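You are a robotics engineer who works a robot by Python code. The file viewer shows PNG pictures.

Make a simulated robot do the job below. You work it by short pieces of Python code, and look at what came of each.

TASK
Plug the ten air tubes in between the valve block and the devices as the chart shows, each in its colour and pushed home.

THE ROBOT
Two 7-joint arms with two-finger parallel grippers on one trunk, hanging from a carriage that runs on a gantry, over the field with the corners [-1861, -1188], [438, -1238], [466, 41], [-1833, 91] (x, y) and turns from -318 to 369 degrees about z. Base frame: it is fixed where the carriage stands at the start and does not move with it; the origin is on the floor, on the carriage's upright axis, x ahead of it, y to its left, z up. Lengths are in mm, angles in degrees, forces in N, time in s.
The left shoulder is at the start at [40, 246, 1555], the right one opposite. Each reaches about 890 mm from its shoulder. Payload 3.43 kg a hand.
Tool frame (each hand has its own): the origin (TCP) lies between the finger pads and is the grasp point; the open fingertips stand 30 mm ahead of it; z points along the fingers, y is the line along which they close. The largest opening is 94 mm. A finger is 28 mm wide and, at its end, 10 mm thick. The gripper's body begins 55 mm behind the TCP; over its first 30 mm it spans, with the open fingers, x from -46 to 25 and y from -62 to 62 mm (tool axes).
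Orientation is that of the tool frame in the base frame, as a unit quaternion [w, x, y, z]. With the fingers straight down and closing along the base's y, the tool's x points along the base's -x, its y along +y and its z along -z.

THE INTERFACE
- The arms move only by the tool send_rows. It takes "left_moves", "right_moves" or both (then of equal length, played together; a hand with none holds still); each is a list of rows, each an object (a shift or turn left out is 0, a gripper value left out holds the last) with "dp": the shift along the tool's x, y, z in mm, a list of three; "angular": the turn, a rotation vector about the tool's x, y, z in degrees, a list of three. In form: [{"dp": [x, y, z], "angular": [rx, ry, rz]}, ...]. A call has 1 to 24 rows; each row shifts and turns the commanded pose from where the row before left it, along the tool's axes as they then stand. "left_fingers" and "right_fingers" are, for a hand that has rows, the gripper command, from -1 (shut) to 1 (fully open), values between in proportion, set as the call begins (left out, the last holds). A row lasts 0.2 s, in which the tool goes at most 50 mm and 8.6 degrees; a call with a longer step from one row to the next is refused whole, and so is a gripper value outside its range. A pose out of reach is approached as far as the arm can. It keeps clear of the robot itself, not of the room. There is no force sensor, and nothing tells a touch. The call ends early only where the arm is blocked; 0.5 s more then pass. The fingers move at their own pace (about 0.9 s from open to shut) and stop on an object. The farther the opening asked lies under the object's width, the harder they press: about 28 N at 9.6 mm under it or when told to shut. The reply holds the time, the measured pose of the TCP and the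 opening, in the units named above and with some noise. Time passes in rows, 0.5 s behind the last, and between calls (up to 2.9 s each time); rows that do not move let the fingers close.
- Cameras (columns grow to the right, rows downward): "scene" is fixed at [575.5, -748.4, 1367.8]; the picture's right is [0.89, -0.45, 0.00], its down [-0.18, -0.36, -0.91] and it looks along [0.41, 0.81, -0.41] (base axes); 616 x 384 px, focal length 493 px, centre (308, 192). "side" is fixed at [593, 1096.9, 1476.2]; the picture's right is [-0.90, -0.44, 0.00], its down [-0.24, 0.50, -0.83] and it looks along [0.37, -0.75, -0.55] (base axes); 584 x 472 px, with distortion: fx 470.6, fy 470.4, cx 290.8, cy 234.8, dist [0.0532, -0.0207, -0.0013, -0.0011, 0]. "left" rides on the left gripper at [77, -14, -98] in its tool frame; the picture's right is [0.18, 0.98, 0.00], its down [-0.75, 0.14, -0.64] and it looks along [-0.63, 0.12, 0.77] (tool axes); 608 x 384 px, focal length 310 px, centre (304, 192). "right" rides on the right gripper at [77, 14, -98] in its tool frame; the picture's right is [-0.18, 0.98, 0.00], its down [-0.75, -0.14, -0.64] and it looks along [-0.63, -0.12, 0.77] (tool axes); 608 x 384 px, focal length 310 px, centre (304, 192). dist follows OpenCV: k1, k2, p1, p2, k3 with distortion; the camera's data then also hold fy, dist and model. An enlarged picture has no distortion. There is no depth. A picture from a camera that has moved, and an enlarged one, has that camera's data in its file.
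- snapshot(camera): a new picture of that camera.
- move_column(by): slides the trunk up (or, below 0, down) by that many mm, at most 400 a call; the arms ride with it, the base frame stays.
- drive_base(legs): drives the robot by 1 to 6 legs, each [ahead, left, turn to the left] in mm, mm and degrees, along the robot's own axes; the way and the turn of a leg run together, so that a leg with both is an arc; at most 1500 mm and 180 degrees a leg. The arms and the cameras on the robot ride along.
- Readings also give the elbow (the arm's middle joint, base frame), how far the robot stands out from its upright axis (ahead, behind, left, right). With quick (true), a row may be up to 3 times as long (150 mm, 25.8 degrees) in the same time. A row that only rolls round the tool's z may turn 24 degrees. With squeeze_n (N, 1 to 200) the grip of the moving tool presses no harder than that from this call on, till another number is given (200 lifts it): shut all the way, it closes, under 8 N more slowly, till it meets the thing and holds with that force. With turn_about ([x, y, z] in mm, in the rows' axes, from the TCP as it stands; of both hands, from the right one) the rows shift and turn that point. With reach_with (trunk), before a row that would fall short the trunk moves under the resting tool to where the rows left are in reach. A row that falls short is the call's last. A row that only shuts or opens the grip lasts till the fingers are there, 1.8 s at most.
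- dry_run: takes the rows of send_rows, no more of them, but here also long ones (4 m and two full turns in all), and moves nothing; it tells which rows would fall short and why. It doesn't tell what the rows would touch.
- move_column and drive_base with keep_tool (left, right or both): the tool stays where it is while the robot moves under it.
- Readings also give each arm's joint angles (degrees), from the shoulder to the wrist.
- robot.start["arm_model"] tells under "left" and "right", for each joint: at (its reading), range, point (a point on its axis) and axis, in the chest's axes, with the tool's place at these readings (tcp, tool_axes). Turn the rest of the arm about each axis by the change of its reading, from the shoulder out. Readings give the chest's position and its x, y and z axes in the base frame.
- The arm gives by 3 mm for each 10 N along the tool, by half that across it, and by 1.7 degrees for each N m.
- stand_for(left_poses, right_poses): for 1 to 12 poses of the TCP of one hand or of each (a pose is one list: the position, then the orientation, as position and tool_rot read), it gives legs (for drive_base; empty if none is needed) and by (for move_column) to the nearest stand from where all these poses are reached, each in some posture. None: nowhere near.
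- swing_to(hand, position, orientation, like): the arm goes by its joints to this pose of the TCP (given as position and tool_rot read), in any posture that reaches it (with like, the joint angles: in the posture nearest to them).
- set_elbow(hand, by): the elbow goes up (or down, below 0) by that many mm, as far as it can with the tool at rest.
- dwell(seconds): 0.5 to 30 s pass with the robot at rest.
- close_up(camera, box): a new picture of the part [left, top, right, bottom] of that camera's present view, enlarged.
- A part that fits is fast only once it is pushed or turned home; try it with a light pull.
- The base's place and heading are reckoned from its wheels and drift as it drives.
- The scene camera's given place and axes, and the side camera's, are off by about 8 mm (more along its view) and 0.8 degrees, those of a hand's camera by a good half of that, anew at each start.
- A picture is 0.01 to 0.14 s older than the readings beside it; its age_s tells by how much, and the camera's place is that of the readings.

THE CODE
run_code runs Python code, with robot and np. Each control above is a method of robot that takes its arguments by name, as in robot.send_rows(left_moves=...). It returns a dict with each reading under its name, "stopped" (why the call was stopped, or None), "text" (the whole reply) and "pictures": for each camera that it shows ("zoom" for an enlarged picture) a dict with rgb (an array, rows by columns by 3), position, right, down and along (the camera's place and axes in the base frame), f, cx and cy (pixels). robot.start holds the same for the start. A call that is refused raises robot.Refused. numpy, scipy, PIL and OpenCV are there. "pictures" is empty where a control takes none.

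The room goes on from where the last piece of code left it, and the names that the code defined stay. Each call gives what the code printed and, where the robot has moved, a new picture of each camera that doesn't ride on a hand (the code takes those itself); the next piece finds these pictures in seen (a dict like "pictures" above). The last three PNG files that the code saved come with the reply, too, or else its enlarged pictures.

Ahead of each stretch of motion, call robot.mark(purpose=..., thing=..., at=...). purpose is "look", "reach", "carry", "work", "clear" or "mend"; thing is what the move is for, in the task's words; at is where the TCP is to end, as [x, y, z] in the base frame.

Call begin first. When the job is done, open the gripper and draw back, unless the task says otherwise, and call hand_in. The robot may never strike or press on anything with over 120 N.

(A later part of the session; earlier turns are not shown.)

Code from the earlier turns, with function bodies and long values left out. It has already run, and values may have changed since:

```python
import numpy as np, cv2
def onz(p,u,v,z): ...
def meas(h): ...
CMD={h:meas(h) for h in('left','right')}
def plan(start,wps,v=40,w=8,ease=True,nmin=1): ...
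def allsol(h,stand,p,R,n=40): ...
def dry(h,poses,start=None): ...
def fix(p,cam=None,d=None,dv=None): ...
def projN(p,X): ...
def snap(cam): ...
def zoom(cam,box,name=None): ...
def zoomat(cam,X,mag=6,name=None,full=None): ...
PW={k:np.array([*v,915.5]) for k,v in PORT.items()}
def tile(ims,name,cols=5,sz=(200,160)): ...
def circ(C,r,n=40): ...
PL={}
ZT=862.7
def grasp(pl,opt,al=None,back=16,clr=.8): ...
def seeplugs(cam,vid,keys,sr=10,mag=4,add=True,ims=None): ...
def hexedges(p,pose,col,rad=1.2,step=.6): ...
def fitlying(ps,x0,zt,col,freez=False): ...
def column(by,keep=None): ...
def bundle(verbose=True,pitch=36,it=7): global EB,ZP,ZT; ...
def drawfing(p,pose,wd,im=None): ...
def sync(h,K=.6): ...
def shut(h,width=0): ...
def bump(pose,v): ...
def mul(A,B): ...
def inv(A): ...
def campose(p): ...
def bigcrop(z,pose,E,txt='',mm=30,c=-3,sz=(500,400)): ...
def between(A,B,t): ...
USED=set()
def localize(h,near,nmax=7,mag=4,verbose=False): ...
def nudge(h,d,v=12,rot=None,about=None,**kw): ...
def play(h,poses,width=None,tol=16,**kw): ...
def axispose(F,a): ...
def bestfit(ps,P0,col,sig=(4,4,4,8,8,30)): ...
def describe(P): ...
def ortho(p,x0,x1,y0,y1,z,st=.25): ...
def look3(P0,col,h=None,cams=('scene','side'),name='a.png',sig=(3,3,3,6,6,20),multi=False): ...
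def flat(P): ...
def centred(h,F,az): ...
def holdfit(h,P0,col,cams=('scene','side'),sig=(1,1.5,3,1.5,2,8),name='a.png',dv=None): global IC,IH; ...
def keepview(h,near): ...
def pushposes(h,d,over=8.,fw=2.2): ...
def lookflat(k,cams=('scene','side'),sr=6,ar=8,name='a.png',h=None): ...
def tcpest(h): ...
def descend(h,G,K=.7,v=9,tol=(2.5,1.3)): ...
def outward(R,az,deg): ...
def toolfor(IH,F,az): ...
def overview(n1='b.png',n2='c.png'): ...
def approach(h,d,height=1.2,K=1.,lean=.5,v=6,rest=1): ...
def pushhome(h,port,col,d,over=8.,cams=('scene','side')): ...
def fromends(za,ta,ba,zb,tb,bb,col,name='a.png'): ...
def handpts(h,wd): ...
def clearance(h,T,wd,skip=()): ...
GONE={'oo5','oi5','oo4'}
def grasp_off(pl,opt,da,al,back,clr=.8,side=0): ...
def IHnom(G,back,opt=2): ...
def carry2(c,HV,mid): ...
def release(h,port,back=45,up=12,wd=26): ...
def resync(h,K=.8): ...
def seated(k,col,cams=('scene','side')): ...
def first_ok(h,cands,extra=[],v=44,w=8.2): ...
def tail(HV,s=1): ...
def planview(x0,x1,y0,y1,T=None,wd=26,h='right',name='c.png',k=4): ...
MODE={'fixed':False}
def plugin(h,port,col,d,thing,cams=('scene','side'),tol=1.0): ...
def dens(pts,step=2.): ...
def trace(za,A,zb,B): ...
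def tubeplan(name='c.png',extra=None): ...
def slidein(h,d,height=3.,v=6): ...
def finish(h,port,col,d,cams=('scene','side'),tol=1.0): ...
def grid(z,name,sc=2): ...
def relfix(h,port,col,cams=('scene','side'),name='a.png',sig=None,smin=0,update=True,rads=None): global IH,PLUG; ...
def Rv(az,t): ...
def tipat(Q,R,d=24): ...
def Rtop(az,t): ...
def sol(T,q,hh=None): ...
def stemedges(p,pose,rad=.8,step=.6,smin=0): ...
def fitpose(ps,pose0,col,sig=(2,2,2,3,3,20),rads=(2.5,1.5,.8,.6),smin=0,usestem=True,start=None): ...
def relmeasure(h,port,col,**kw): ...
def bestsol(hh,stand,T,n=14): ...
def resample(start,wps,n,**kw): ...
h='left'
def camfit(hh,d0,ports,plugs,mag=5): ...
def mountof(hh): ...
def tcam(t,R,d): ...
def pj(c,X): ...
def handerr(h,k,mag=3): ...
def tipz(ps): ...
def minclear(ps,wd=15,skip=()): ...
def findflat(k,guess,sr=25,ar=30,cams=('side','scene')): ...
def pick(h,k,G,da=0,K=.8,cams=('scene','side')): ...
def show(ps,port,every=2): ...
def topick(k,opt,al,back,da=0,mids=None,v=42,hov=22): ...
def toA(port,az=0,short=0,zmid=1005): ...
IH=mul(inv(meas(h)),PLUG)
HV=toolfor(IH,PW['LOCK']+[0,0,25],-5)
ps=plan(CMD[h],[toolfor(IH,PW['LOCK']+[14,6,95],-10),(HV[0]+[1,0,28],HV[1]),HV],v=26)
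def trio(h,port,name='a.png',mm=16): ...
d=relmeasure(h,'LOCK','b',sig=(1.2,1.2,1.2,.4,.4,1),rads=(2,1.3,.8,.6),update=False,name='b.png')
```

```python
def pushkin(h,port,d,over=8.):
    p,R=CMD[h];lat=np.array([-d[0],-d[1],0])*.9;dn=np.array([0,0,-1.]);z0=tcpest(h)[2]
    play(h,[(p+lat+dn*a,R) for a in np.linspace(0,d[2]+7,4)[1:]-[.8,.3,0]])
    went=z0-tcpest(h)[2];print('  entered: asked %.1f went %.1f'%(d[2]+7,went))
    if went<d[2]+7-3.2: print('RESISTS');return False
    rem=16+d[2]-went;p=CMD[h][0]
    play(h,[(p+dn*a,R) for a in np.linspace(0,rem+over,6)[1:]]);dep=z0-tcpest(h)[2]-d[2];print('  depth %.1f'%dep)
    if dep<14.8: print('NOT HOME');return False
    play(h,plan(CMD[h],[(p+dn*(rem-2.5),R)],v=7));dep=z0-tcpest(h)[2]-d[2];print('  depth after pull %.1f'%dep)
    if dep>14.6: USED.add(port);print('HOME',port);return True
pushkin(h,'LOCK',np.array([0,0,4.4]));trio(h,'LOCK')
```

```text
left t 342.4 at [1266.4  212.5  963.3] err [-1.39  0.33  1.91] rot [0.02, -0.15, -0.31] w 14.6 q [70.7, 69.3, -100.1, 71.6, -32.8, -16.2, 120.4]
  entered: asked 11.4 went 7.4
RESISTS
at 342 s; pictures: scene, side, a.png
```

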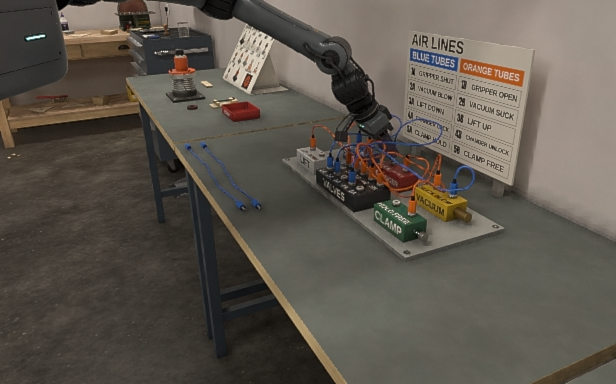

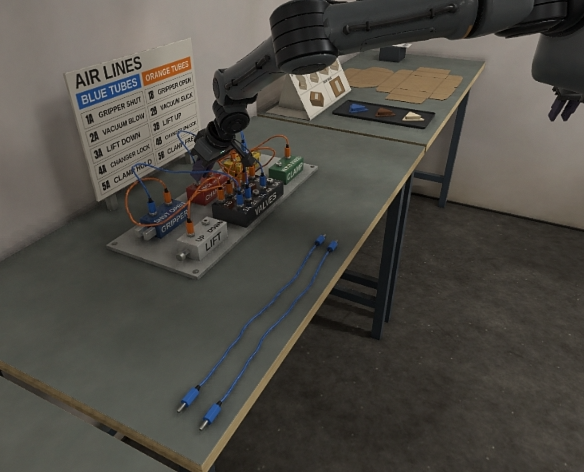

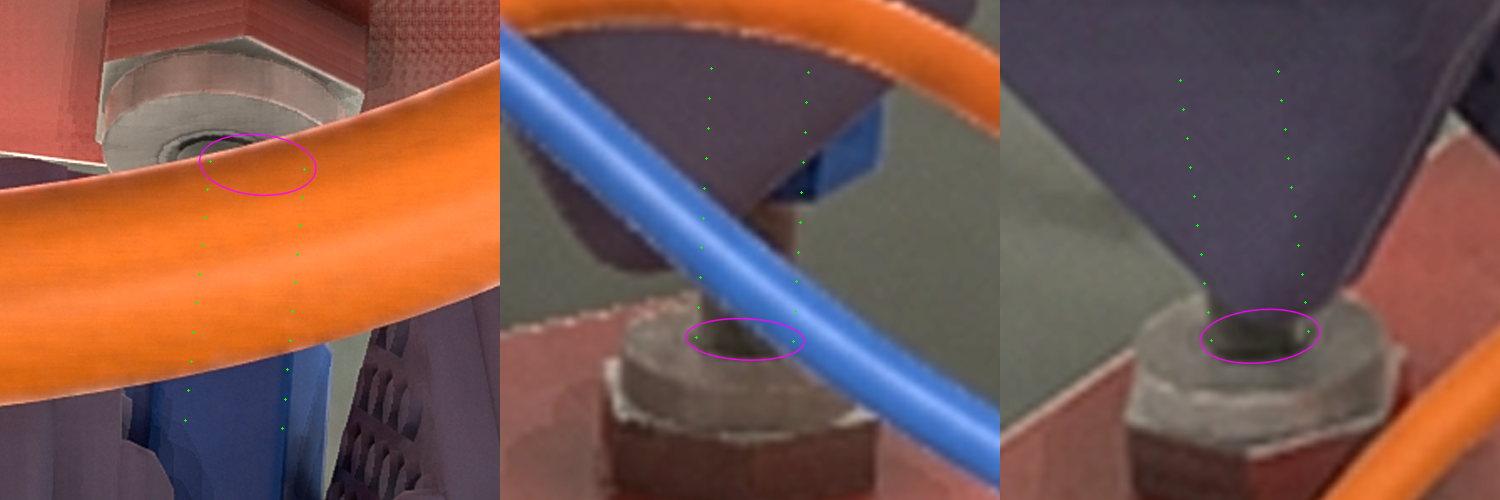

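```python
p,R=CMD[h];dn=np.array([0,0,-1.]);z0=tcpest(h)[2];rem=12.2
play(h,[(p+dn*a,R) for a in np.linspace(0,rem+7.5,6)[1:]]);dep=z0-tcpest(h)[2];print(dep);trio(h,'LOCK','b.png')
if dep>11:
    play(h,plan(CMD[h],[(p+dn*(rem-4.5),R)],v=7));print(z0-tcpest(h)[2]);trio(h,'LOCK')
```

```text
left t 343.6 at [1267.   212.5  950.9] err [-0.79  0.33  9.21] rot [-0.15, -0.75, -0.24] w 14.8 q [68.8, 68.4, -100.1, 70.5, -30.5, -16.2, 120.4]
11.571958205468604
left t 344.4 at [1267.3  212.4  951.1] err [-0.49  0.23 -2.59] rot [-0.07, -0.28, -0.46] w 14.7 q [68.9, 68.4, -99.8, 70.1, -31.3, -15.7, 120.0]
11.80780478317888
at 344 s; pictures: scene, side, b.png, a.png
```

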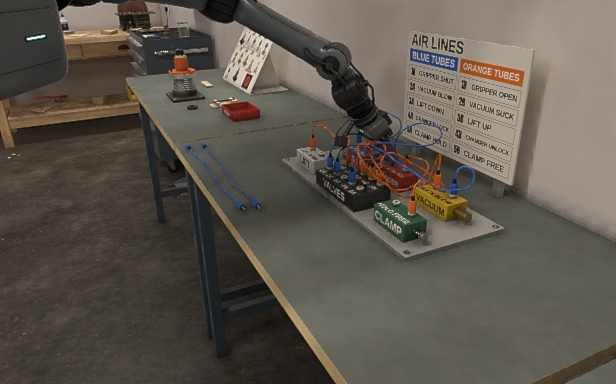

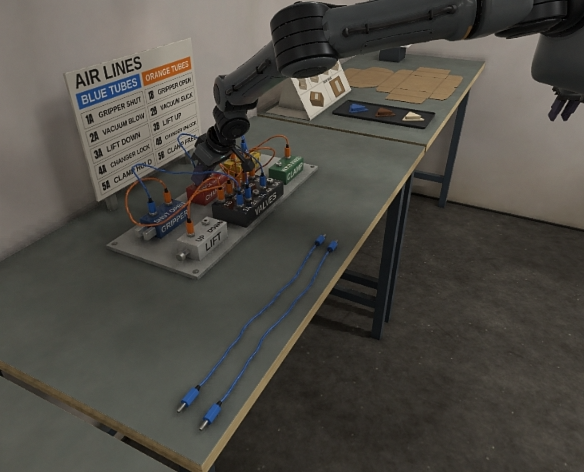

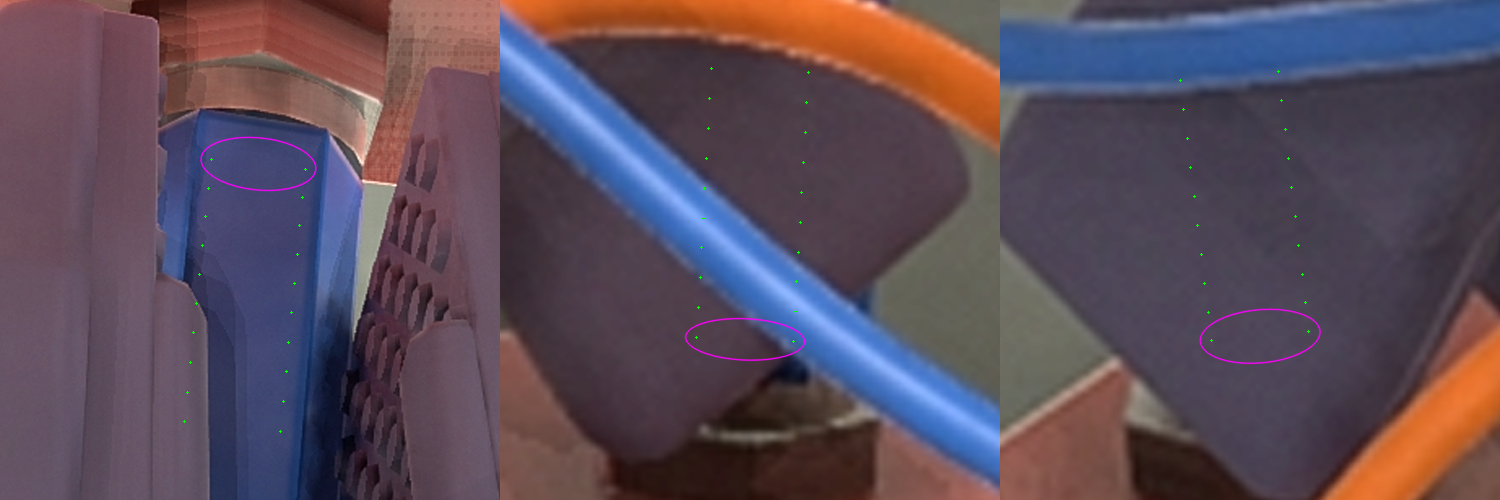

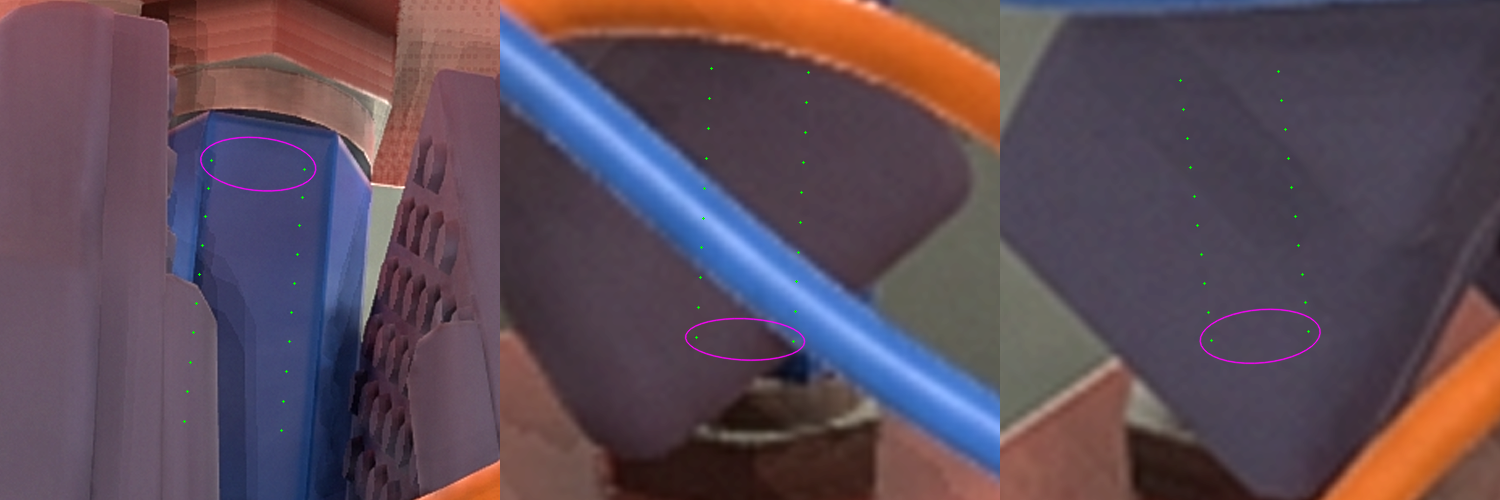

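```python
USED.add('LOCK');B=release(h,'LOCK',back=60,up=45,wd=25)
tile([zoom('scene',[315,105,405,185])['rgb'],zoom('side',[195,125,285,215])['rgb']],'b.png',2,(616,470))
lookflat('bi2',sr=3,ar=6)
```

```text
grip 345.4 24.5 [-2.39  1.53  0.41]
  scene [924.7  235.71 -93.46] 0.76
  side [925.7  236.71 -89.46] 0.76
bi2 [925.75 236.67 -91.39 859.56] moved [ 0.05 -0.05  0.07] 0.21
at 345 s; pictures: scene, side, b.png, a.png
```

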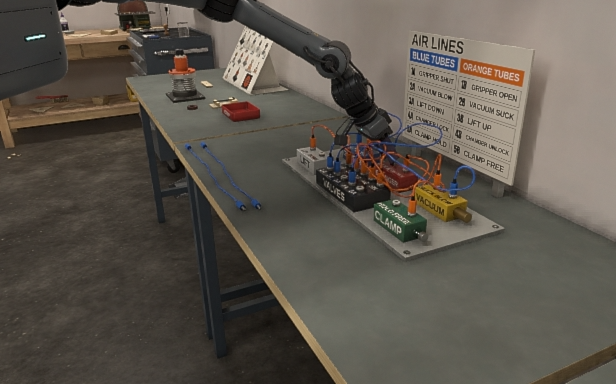

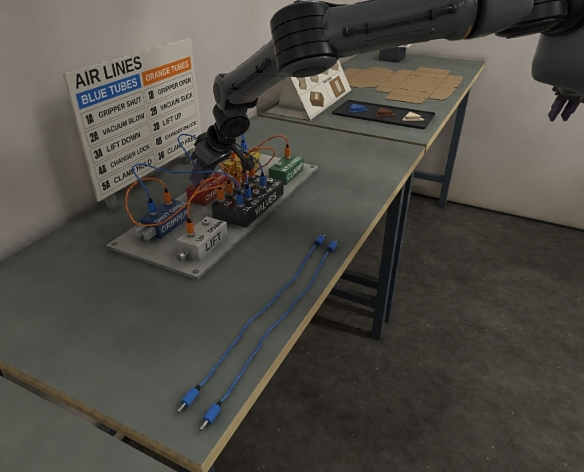

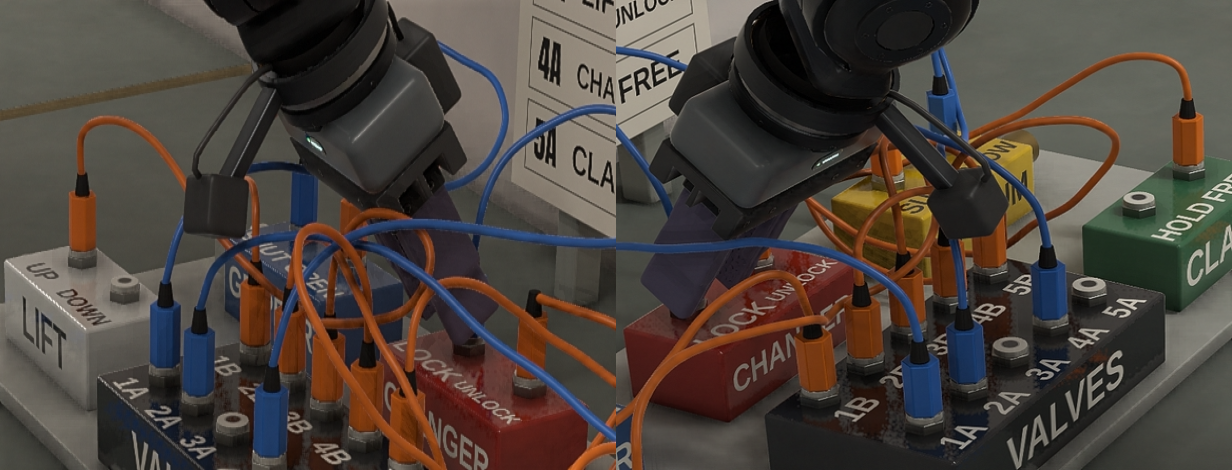

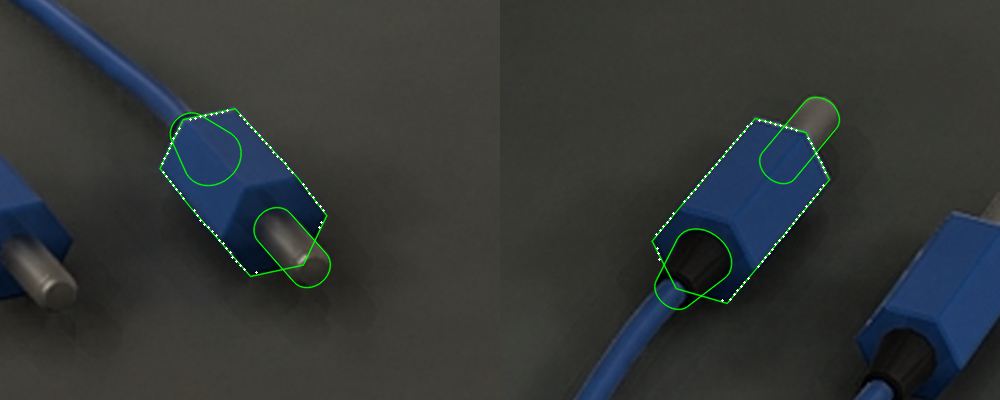

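```python
mids=[lambda c,H:[(np.array([1090,235,1100.]),between(c,H,.45)),(H[0]+[18,4,66],between(c,H,.92))],
      lambda c,H:[(np.array([1090,235,1100.]),Rv(-40,22)),(H[0]+[18,4,66],Rv(-84,36))]]
G,ps=topick('bi2',2,45,19.5,mids=mids)
for pl in ([950,380,122],[975,395,118],[1005,400,118]):
  for zc in (1381,1500,1560):
    for opt,al in ((1,52),(2,45)):
        Gx=grasp(np.array(pl,float),opt,al=al,back=17);S=sorted(allsol(h,(448.5,34,-36.5,zc),*Gx,n=24),key=lambda s:-s[2]);u=[]
        for q,e,mg in S:
            if all(np.abs(q-p[0]).max()>70 for p in u): u.append((q,mg))
        print(pl,zc,opt,[(q.round().astype(int).tolist(),round(m)) for q,m in u[:2]])
  print('   ',clearance(h,grasp(np.array(pl,float),1,al=52,back=17),27,skip=('bo2','bi2')))
```

```text
tip- 3 bi1; finger- 12 bi1; tip+ 41 bi1; finger+ 21 table; body 53 table; box 80 bi1; wrist 84 table; camera 25 table
0 15 every row is in reach
(69.0, 10, 'tip- 69 bi1')
[950, 380, 122] 1381 1 [([75, 1, 131, 82, 31, 40, 159], 13), ([76, 47, -143, 70, -80, 14, 90], 4)]
[950, 380, 122] 1381 2 [([69, -3, 119, 85, 48, 26, -15], 20), ([78, 56, -137, 77, -78, 6, -89], 6)]
[950, 380, 122] 1500 1 [([15, 30, 6, 33, -67, -99, 23], 16), ([7, 27, -14, 47, 47, -104, -74], 11)]
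[950, 380, 122] 1500 2 [([52, 6, 117, 53, 56, 26, 8], 28), ([55, 40, -132, 46, -69, 15, -96], 15)]
[950, 380, 122] 1560 1 [([15, 25, -6, 28, -2, -89, -31], 26)]
[950, 380, 122] 1560 2 [([5, 25, 3, 43, -4, -90, 148], 24), ([41, 21, 133, 17, 53, 45, 16], 14)]
    tip- 76 bi1; finger- 18 table; tip+ 95 plate; finger+ 18 table; body 44 table; box 28 table; wrist 45 2A; camera 145 table
[975, 395, 118] 1381 1 [([79, 7, 140, 81, 12, 42, 144], 7), ([75, 47, -143, 66, -80, 12, 84], 4)]
[975, 395, 118] 1381 2 [([63, -3, 109, 80, 56, 21, -12], 20), ([79, 55, -140, 74, -76, 6, -95], 7)]
[975, 395, 118] 1500 1 [([21, 34, -7, 27, -64, -89, 19], 20), ([20, 22, -10, 25, 65, -87, -98], 19)]
[975, 395, 118] 1500 2 [([49, 9, 112, 47, 58, 25, 8], 26), ([2, 28, -3, 55, 36, -98, 109], 17)]
[975, 395, 118] 1560 1 [([25, 25, -13, 12, -2, -79, -34], 10)]
[975, 395, 118] 1560 2 [([12, 24, -1, 33, 23, -83, 120], 31), ([41, 23, 140, 16, 43, 50, 3], 7)]
    tip- 99 ; finger- 18 table; tip+ 72 plate; finger+ 18 table; body 39 valve; box 28 table; wrist 33 valve; camera 144 valve
[1005, 400, 118] 1381 1 [([75, 8, 133, 73, 24, 45, 150], 14), ([73, 44, -143, 56, -80, 15, 78], 4)]
[1005, 400, 118] 1381 2 [([64, 2, 109, 72, 57, 25, -10], 25), ([78, 51, -142, 66, -75, 10, -100], 5)]
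[1005, 400, 118] 1500 1 [([19, 33, -5, 30, -39, -92, -6], 23), ([17, 27, -11, 33, 35, -94, -70], 21)]
[1005, 400, 118] 1500 2 [([50, 17, 120, 33, 56, 36, 8], 27), ([6, 30, 6, 51, -13, -96, 148], 19)]
[1005, 400, 118] 1560 1 []
[1005, 400, 118] 1560 2 [([24, 27, -6, 14, 0, -75, 140], 12)]
    tip- 75 plate; finger- 18 table; tip+ 42 plate; finger+ 18 table; body 26 lift; box 14 valve; wrist 13 1A; camera 130 1A
at 345 s; pictures: scene, side
```

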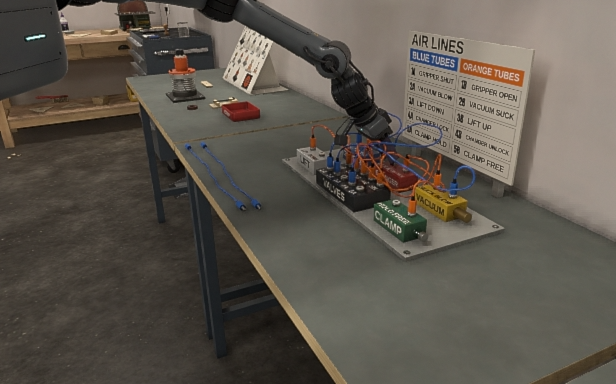

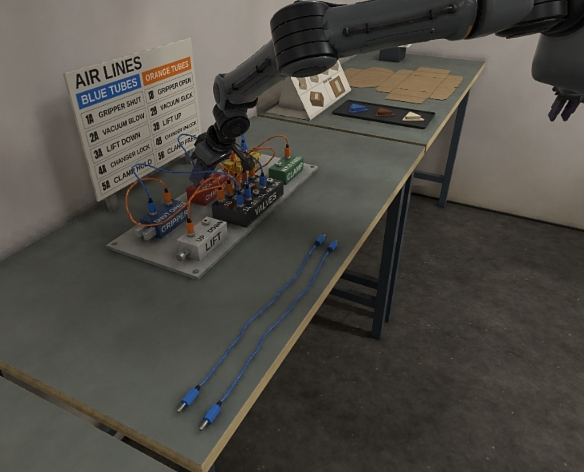

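```python
c=CMD[h];robot.mark(purpose='clear',thing='plug in CHANGER LOCK',at=(c[0]-c[1][:,2]*34+[0,0,100]).round(1).tolist())
play(h,plan(c,[(c[0]-c[1][:,2]*34+[0,0,10],c[1])],v=22));column(90)
tile(seated('LOCK','b'),'a.png',2,(350,350));overview()
resync(h);c=CMD[h];G=grasp_off(PL['bi2'],2,0,45,19.5,side=1);H=(G[0]+[0,0,22],G[1]);print(clearance(h,G,25,skip=('bi2',)))
ps=first_ok(h,[m(c,H)+[H] for m in mids],[G],v=42)
IHn=IHnom(G,19.5,2)
for az in (-25,-15,0,10): print(az,clearance(h,toolfor(IHn,PW['HOLD'],az),25))
HV=toolfor(IHn,PW['HOLD']+[0,0,25],-10)
p2=plan(G,[(G[0]+[0,-20,48],between(G,HV,.08)),(np.array([955,70,975.]),between(G,HV,.6)),(np.array([1040,10,990.]),between(G,HV,.92)),HV],v=70,w=14);print(dry(h,ps[1::2]+[G]+p2))
```

```text
left t 346.3 at [1247.7  215.1  991. ] err [-1.52  1.31 -1.13] rot [-0.0, -0.15, 0.16] w 24.5 q [72.0, 74.3, -97.1, 79.8, -37.2, -19.7, 121.5]
column 348.0 [447.9, 33.3, 1469.8] {'left': array([-0.92, -0.69, -2.63]), 'right': array([ 0.1, -0.2, -0.3])} [-20.9, 6.1, 13.7, 135.8, 30.5, -96.4, -10.7] [74.1, 74.2, -99.9, 79.9, -36.7, -19.4, 122.2]
LOCK face above collar -0.10 (sd 0.14) xy [0.08 0.06] lean [-0.46 -0.61]
tip- 5 bi1; finger- 13 bi1; tip+ 40 bi1; finger+ 21 table; body 53 table; box 80 bi1; wrist 84 table; camera 25 table
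0 13 every row is in reach
-25 tip- 10 clamp; finger- 30 clamp; tip+ 10 clamp; finger+ 30 clamp; body 62 4A; box 58 valve; wrist 99 4A; camera 132 FREE
-15 tip- 10 clamp; finger- 30 clamp; tip+ 10 clamp; finger+ 30 clamp; body 64 valve; box 69 valve; wrist 111 valve; camera 131 FREE
0 tip- 10 clamp; finger- 30 clamp; tip+ 10 clamp; finger+ 24 FREE; body 65 FREE; box 74 clamp; wrist 121 FREE; camera 129 FREE
10 tip- 10 clamp; finger- 30 clamp; tip+ 10 clamp; finger+ 20 FREE; body 59 FREE; box 71 clamp; wrist 115 FREE; camera 128 FREE
every row is in reach
at 348 s; pictures: scene, side, a.png, b.png, c.png
```

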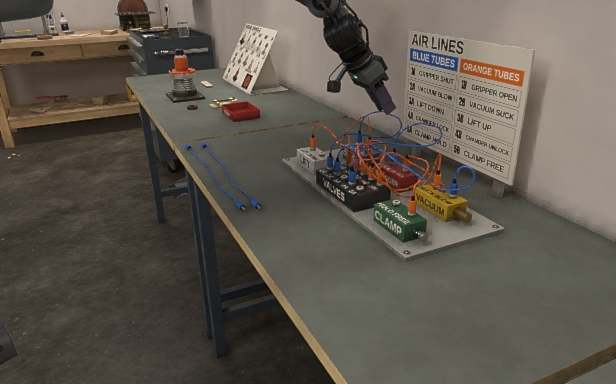

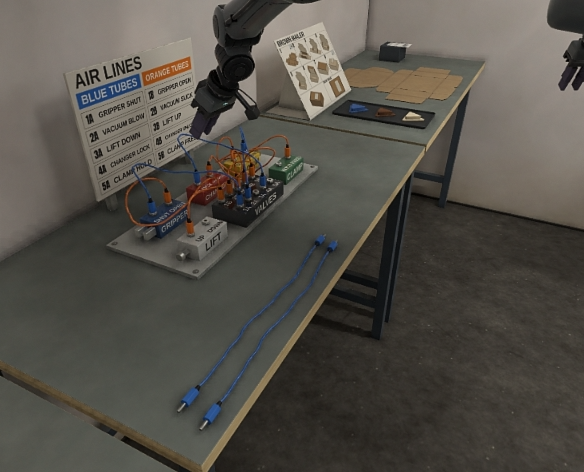

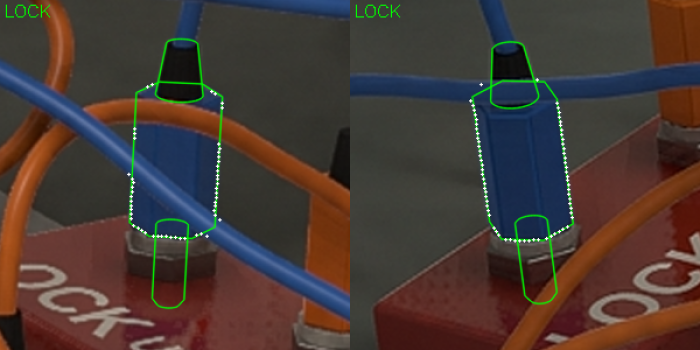

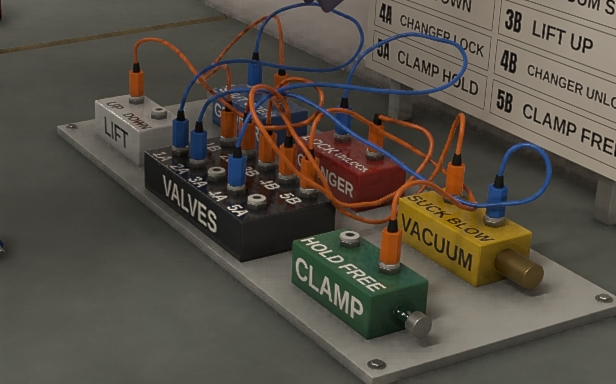

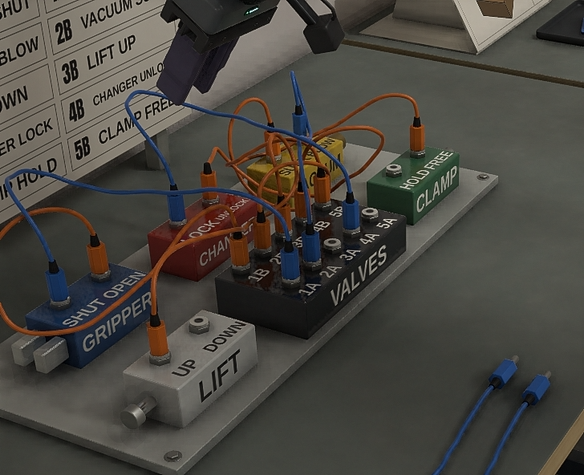

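```python
robot.mark(purpose='reach',thing='inner plug of the fourth blue tube',at=G[0].round(1).tolist())
r=play(h,ps+[ps[-1]]);e1=tcpest(h)-CMD[h][0];e2=handerr(h,'bi2')-CMD[h][0];print(e1,e2)
if np.linalg.norm(e1-e2)<2.8 and np.linalg.norm(e1)<7: P=pick(h,'bi2',G,K=.7)
```

```text
left t 351.1 at [925.  270.  912.9] err [-2.5   2.55 -0.73] rot [-0.16, -0.33, -0.05] w 24.5 q [44.5, 79.3, -127.3, 84.7, 25.4, 30.0, 49.9]
[-1.86  2.   -1.35] [-2.38  2.49 -0.21]
left t 352.2 at [927.4 266.1 892.3] err [-0.1  -1.35  0.67] rot [-0.15, -0.12, 0.04] w 24.5 q [40.9, 75.4, -126.2, 80.1, 28.9, 29.9, 52.5]
  off: along 0.5 side -0.1 up 0.7
  by hand camera [-0.83 -1.07  1.43]
grip 352.9 14.9 [-0.1  -1.35  0.67]
front [926.06 236.4  866.97] h 7.3 az -91.0 pitch 1.1 roll 1.0
  hand view off by [-0.61 -0.91 -1.11  0.19  0.52 -0.64]
  in tool [-3.   -0.69 38.94] [-0.72  0.01  0.69] -45.9810593135008
at 353 s; pictures: scene, side, a.png
```

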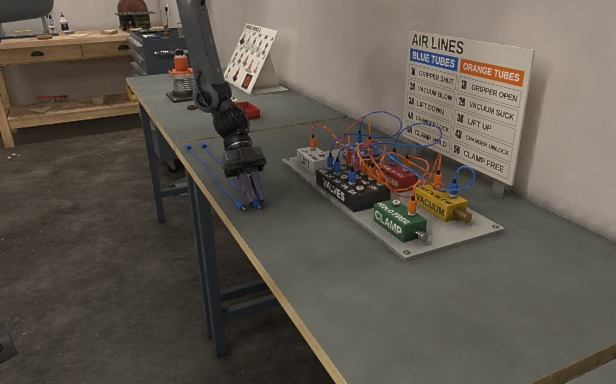

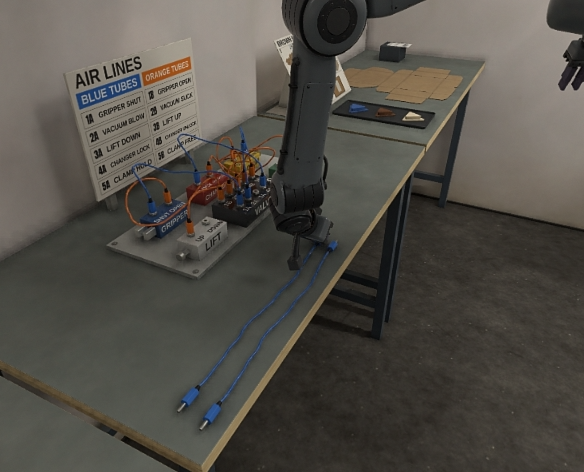

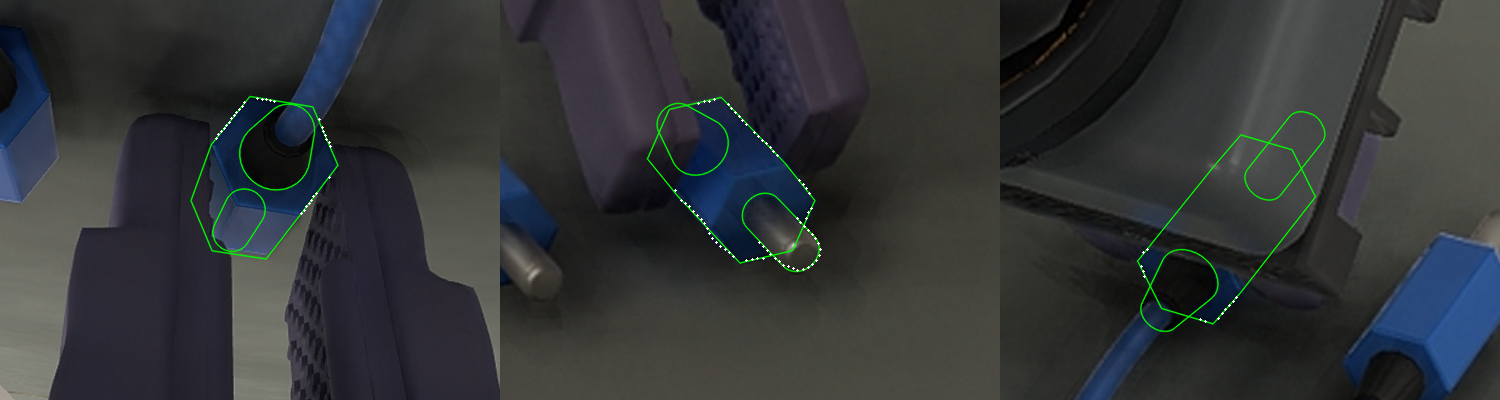

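```python
resync(h,.5);c=CMD[h];HV=toolfor(IH,PW['HOLD']+[0,0,25],-8)
cands=[[(c[0]+[3,-22,48],between(c,HV,.08)),(np.array([955,95,985.]),between(c,HV,f)),(np.array([1035,22,995.]),between(c,HV,.93)),(HV[0]+[-16,0,18],HV[1]),HV] for f in (.6,.75,.5)]
ps=first_ok(h,cands,[toolfor(IH,PW['HOLD']+[0,0,-8],-8)],v=40)
if ps:
    print(minclear(ps[1:]),[(p+R@(IH[0]+16*IH[1][:,2])).round().tolist() for p,R in ps[::2]])
    robot.mark(purpose='carry',thing='blue plug to CLAMP HOLD',at=HV[0].round(1).tolist())
    r=play(h,ps+[ps[-1]])
    MODE['nohand']=True;d=relmeasure(h,'HOLD','b');trio(h,'HOLD','b.png');zoom('side',[200,130,360,300],'c.png')
```

```text
0 18 every row is in reach
(32.0, 16, 'tip+ 32 FREE') [[926.0, 214.0, 889.0], [929.0, 183.0, 919.0], [934.0, 151.0, 928.0], [942.0, 118.0, 932.0], [953.0, 88.0, 935.0], [973.0, 60.0, 939.0], [1010.0, 32.0, 944.0], [1062.0, 17.0, 948.0], [1143.0, 14.0, 941.0]]
left t 356.9 at [1127.2   16.3  970.3] err [-0.23 -0.72 -1.89] rot [0.01, 0.32, -0.07] w 14.9 q [73.1, 47.6, -123.9, 87.6, -17.9, -50.2, -36.2]
  fixed [-1.57 -1.1   7.13] shift [ 1.15 -0.9  -0.15  0.12 -0.52  0.04] [51, 30] lean [ 0.14 -0.46]
at 357 s; pictures: scene, side, a.png, b.png, c.png
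```

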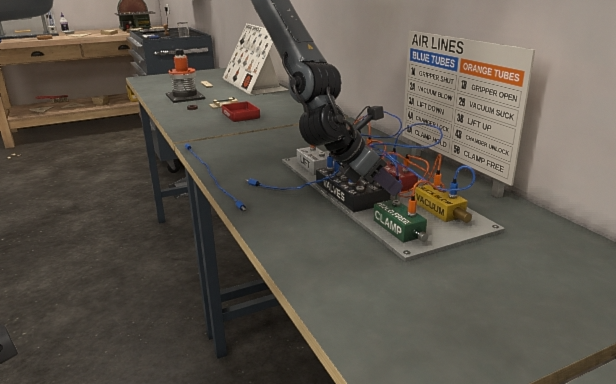

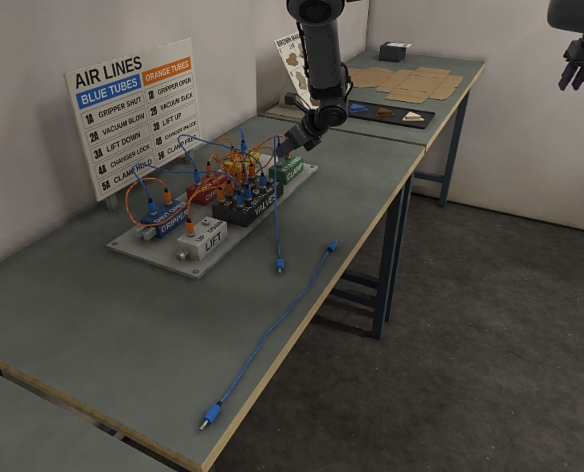

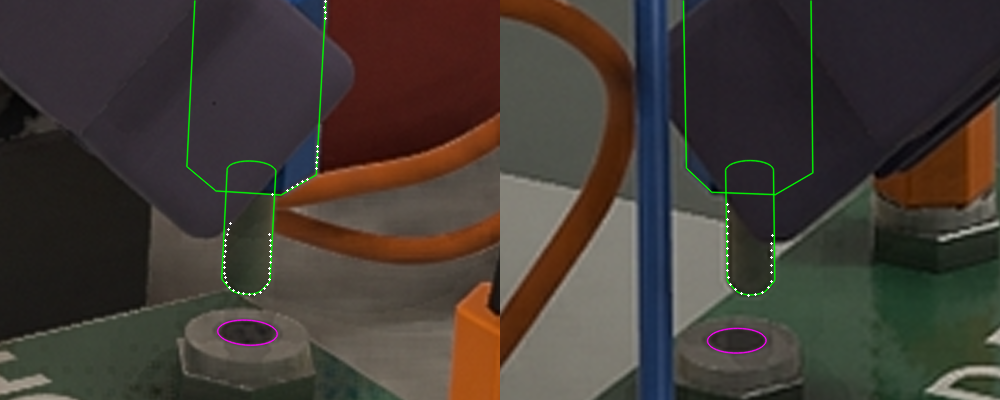

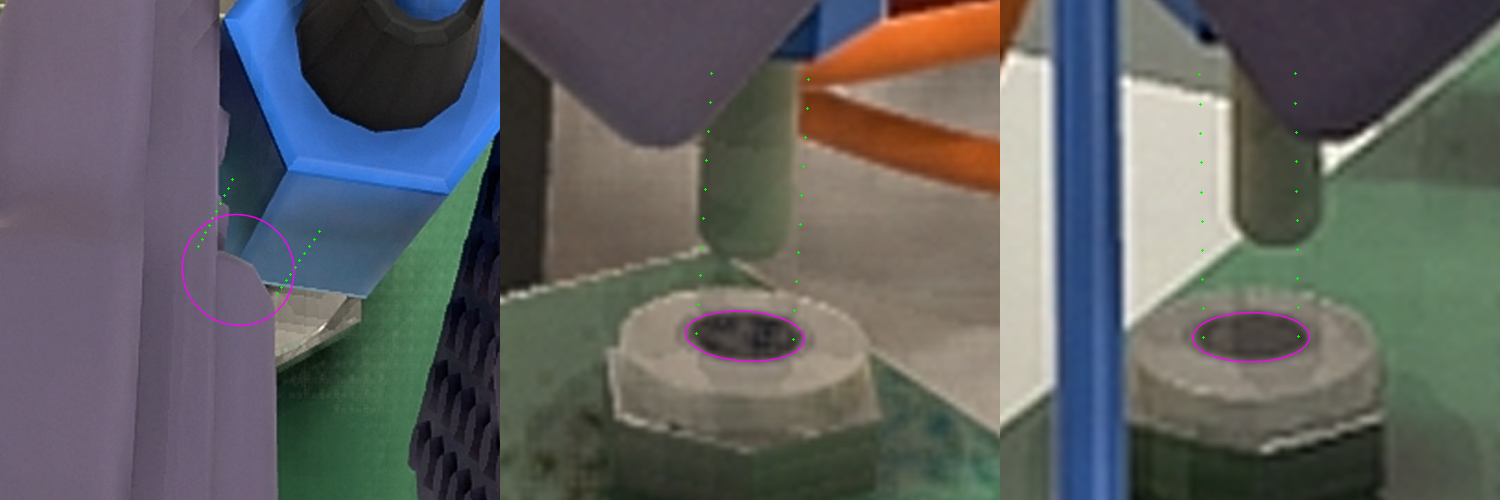

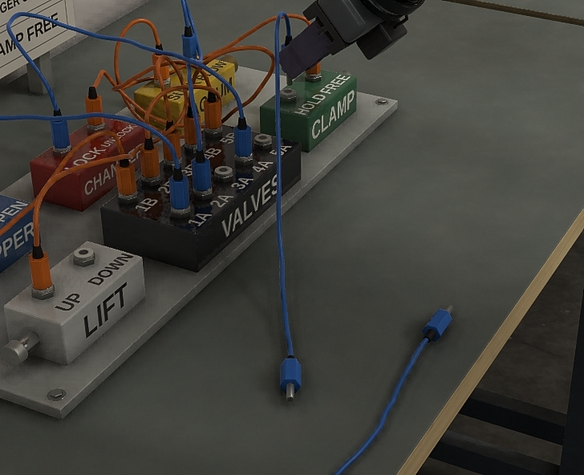

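```python
IH=mul(inv(meas(h)),PLUG)
d=plugin(h,'HOLD','b',d,'blue plug into CLAMP HOLD',tol=1.2);print(d,USED)
if 'HOLD' in USED:
    B=release(h,'HOLD',back=45,up=22,wd=25)
    c=CMD[h];W=(c[0]-c[1][:,2]*20+[0,0,3],c[1])
    r=play(h,plan(CMD[h],[W,B],v=25))
    tile(seated('HOLD','b'),'a.png',2,(350,350))
    X=onz(fix(snap('side')),280,270,ZT+7);findflat('bo2',[X[0],X[1],122]);zoom('side',[200,130,360,300],'c.png')
```

```text
left t 357.7 at [1128.6   17.2  966.1] err [-0.07 -0.47 -1.21] rot [0.16, -0.14, -0.14] w 14.9 q [72.7, 47.1, -124.0, 86.7, -17.7, -50.2, -36.3]
  fixed [0.24 0.57 3.42] shift [-0.    0.52 -0.34  0.   -0.1  -0.07] [53, 27] lean [ 0.62 -0.1 ]
left t 358.8 at [1128.3   16.2  959.1] err [-0.15 -0.96  2.21] rot [0.22, -0.15, 0.01] w 14.9 q [71.6, 46.0, -124.1, 84.9, -16.8, -49.9, -36.3]
  entered: asked 10.4 went 7.4
RESISTS
  fixed [-0.08 -0.63 -5.11] shift [-0.06  0.18  1.18 -0.09  0.12 -0.05] [19, 2] lean [0.43 0.09]
[-0.08 -0.63 -5.11] {'UNLOCK', 'SUCK', 'OPEN', '2B', '2A', '3B', '4A', '1A', 'FREE', 'BLOW', '5B', 'UP', 'LOCK', '1B', 'SHUT', '4B'}
at 359 s; pictures: scene, side, a.png
```

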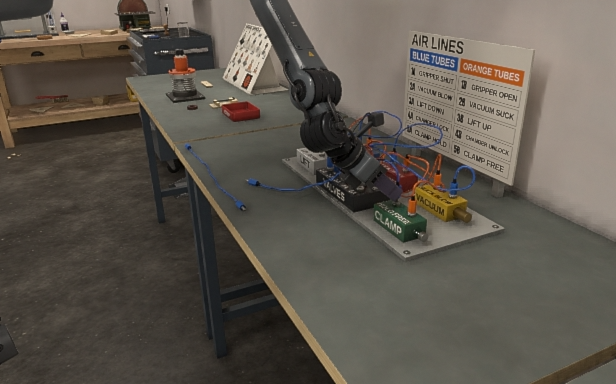

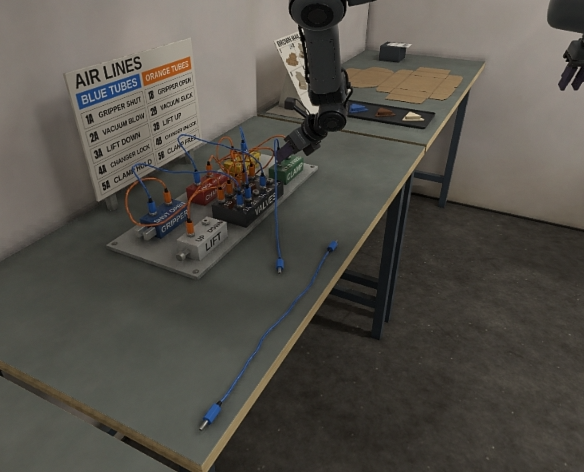

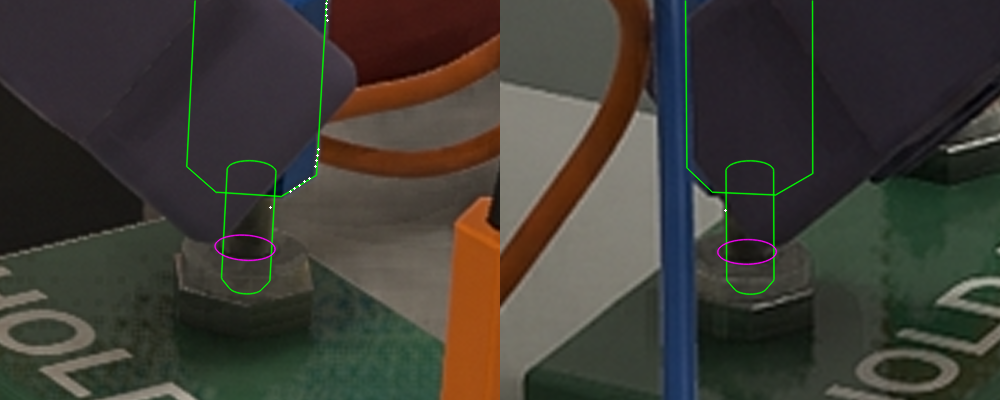

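```python
def pushrest(h,port,col,d1,over=8.):
    rem=16+d1[2];p,R=CMD[h];dn=np.array([0,0,-1.])
    play(h,[(p+dn*a,R) for a in np.linspace(0,rem+over,6)[1:]])
    d2=relmeasure(h,port,col,smin=16,update=False,sig=(1,1,2,1.5,1.5,8))
    if d2[2]>-15.2: print('NOT HOME');return d2
    play(h,plan(CMD[h],[(p+dn*(rem-3.5),R)],v=7))
    d3=relmeasure(h,port,col,smin=16,update=False,sig=(1,1,2,1.5,1.5,8))
    if d3[2]<-15.2: USED.add(port);print('HOME',port)
    return d3
d=pushrest(h,'HOLD','b',d)
if 'HOLD' in USED:
    B=release(h,'HOLD',back=45,up=22,wd=25)
    c=CMD[h];W=(c[0]-c[1][:,2]*20+[0,0,3],c[1])
    r=play(h,plan(CMD[h],[W,B],v=25))
    tile(seated('HOLD','b'),'a.png',2,(350,350))
    X=onz(fix(snap('side')),280,270,ZT+7);findflat('bo2',[X[0],X[1],122]);zoom('side',[200,130,360,300],'c.png')
```

```text
left t 360.0 at [1129.2   17.1  946.7] err [ 0.75 -0.06  8.7 ] rot [-0.14, -1.0, 0.13] w 14.9 q [70.1, 44.6, -124.9, 82.9, -14.1, -50.3, -36.6]
  fixed [  1.47  -0.07 -16.19] shift [-0.07  0.06  0.26 -0.12  0.15 -0.  ] [17, 2] lean [ 1.25 -0.24]
left t 360.9 at [1128.5   16.3  947.6] err [ 0.05 -0.86 -1.9 ] rot [0.13, 0.12, -0.04] w 14.9 q [70.4, 45.2, -124.4, 83.1, -15.4, -49.0, -36.7]
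  fixed [  0.    -0.84 -15.49] shift [-0.22 -0.03 -0.05 -0.12  0.19 -0.04] [17, 1] lean [0.1  0.04]
HOME HOLD
grip 361.7 25.0 [0.75 0.04 1.  ]
left t 363.0 at [1094.    21.6 1004. ] err [-2.44  0.07  1.18] rot [0.13, 0.12, -0.04] w 25.0 q [75.4, 52.3, -121.8, 98.3, -23.4, -56.3, -34.5]
HOLD face above collar -0.03 (sd 0.13) xy [ 0.16 -0.09] lean [-1.38  0.29]
coarse [960.48 385.2  116.  ] 0.76
  side [960.48 385.2  116.  ] 0.82
  scene [961.48 383.2  116.  ] 0.74
bo2 [961.13 384.18 116.52 859.61] moved [ 0.65 -1.02  0.52] 0.27
at 363 s; pictures: scene, side, a.png, b.png, c.png
```

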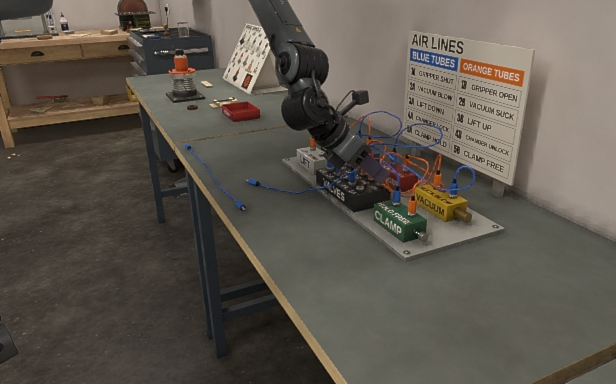

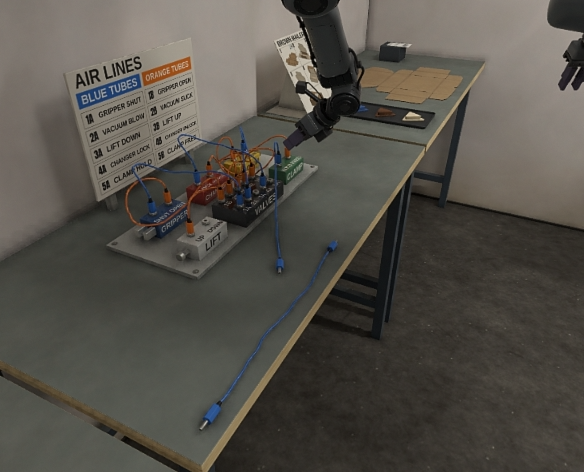

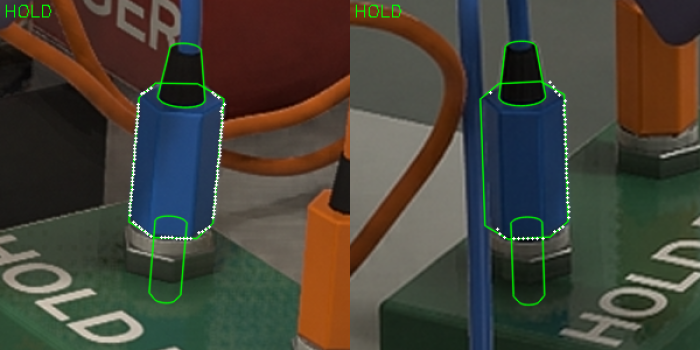

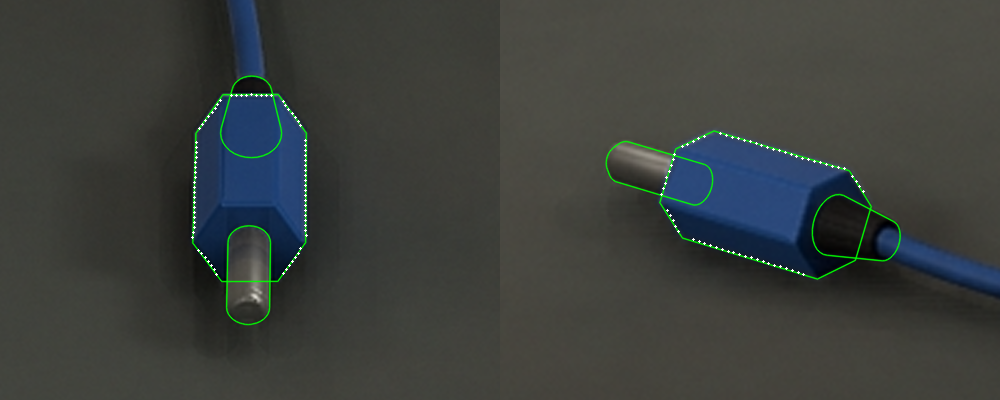

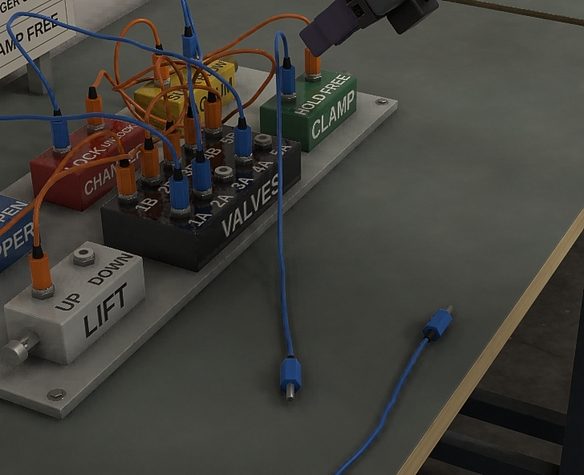

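```python
import inspect
print({k:v.round(1) for k,v in PW.items()}); print({k:np.round(v,1) for k,v in PL.items() if k not in GONE}, GONE, USED)
overview()
```

```text
{'1A': array([1130.3,  259.2,  918. ]), '2A': array([1129.6,  223.2,  918. ]), '3A': array([1128.8,  187.2,  918. ]), '4A': array([1128. ,  151.2,  918. ]), '5A': array([1127.3,  115.2,  918. ]), '1B': array([1184.4,  257.9,  918. ]), '2B': array([1183.7,  221.9,  918. ]), '3B': array([1182.8,  186. ,  918. ]), '4B': array([1182. ,  150.1,  918. ]), '5B': array([1181.2,  114.1,  918. ]), 'UP': array([1161.7,  413.5,  918. ]), 'DOWN': array([1160.5,  359.5,  918. ]), 'LOCK': array([1287.4,  210.8,  918. ]), 'UNLOCK': array([1286.3,  156.8,  918. ]), 'HOLD': array([1153.1,   13.6,  918. ]), 'FREE': array([1151.9,  -40.4,  918. ]), 'SHUT': array([1291.1,  380.8,  918. ]), 'OPEN': array([1289.9,  326.7,  918. ]), 'SUCK': array([1283.8,   40.8,  918. ]), 'BLOW': array([1282.6,  -13.2,  918. ])}
{'bi1': array([891.2, 246.6, -90.1]), 'bo1': array([889.5, 756.5,  90. ]), 'bo2': array([961.1, 384.2, 116.5])} {'oi5', 'bo4', 'oi3', 'oo4', 'bi4', 'bo3', 'oi2', 'oo3', 'oo2', 'oi4', 'oi1', 'bo5', 'bi3', 'bi2', 'oo1', 'bi5', 'oo5'} {'UNLOCK', 'SUCK', 'OPEN', '2B', '2A', '3B', 'HOLD', '4A', '1A', 'FREE', 'BLOW', '5B', 'UP', 'LOCK', '1B', 'SHUT', '4B'}
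at 363 s; pictures: b.png, c.png
```

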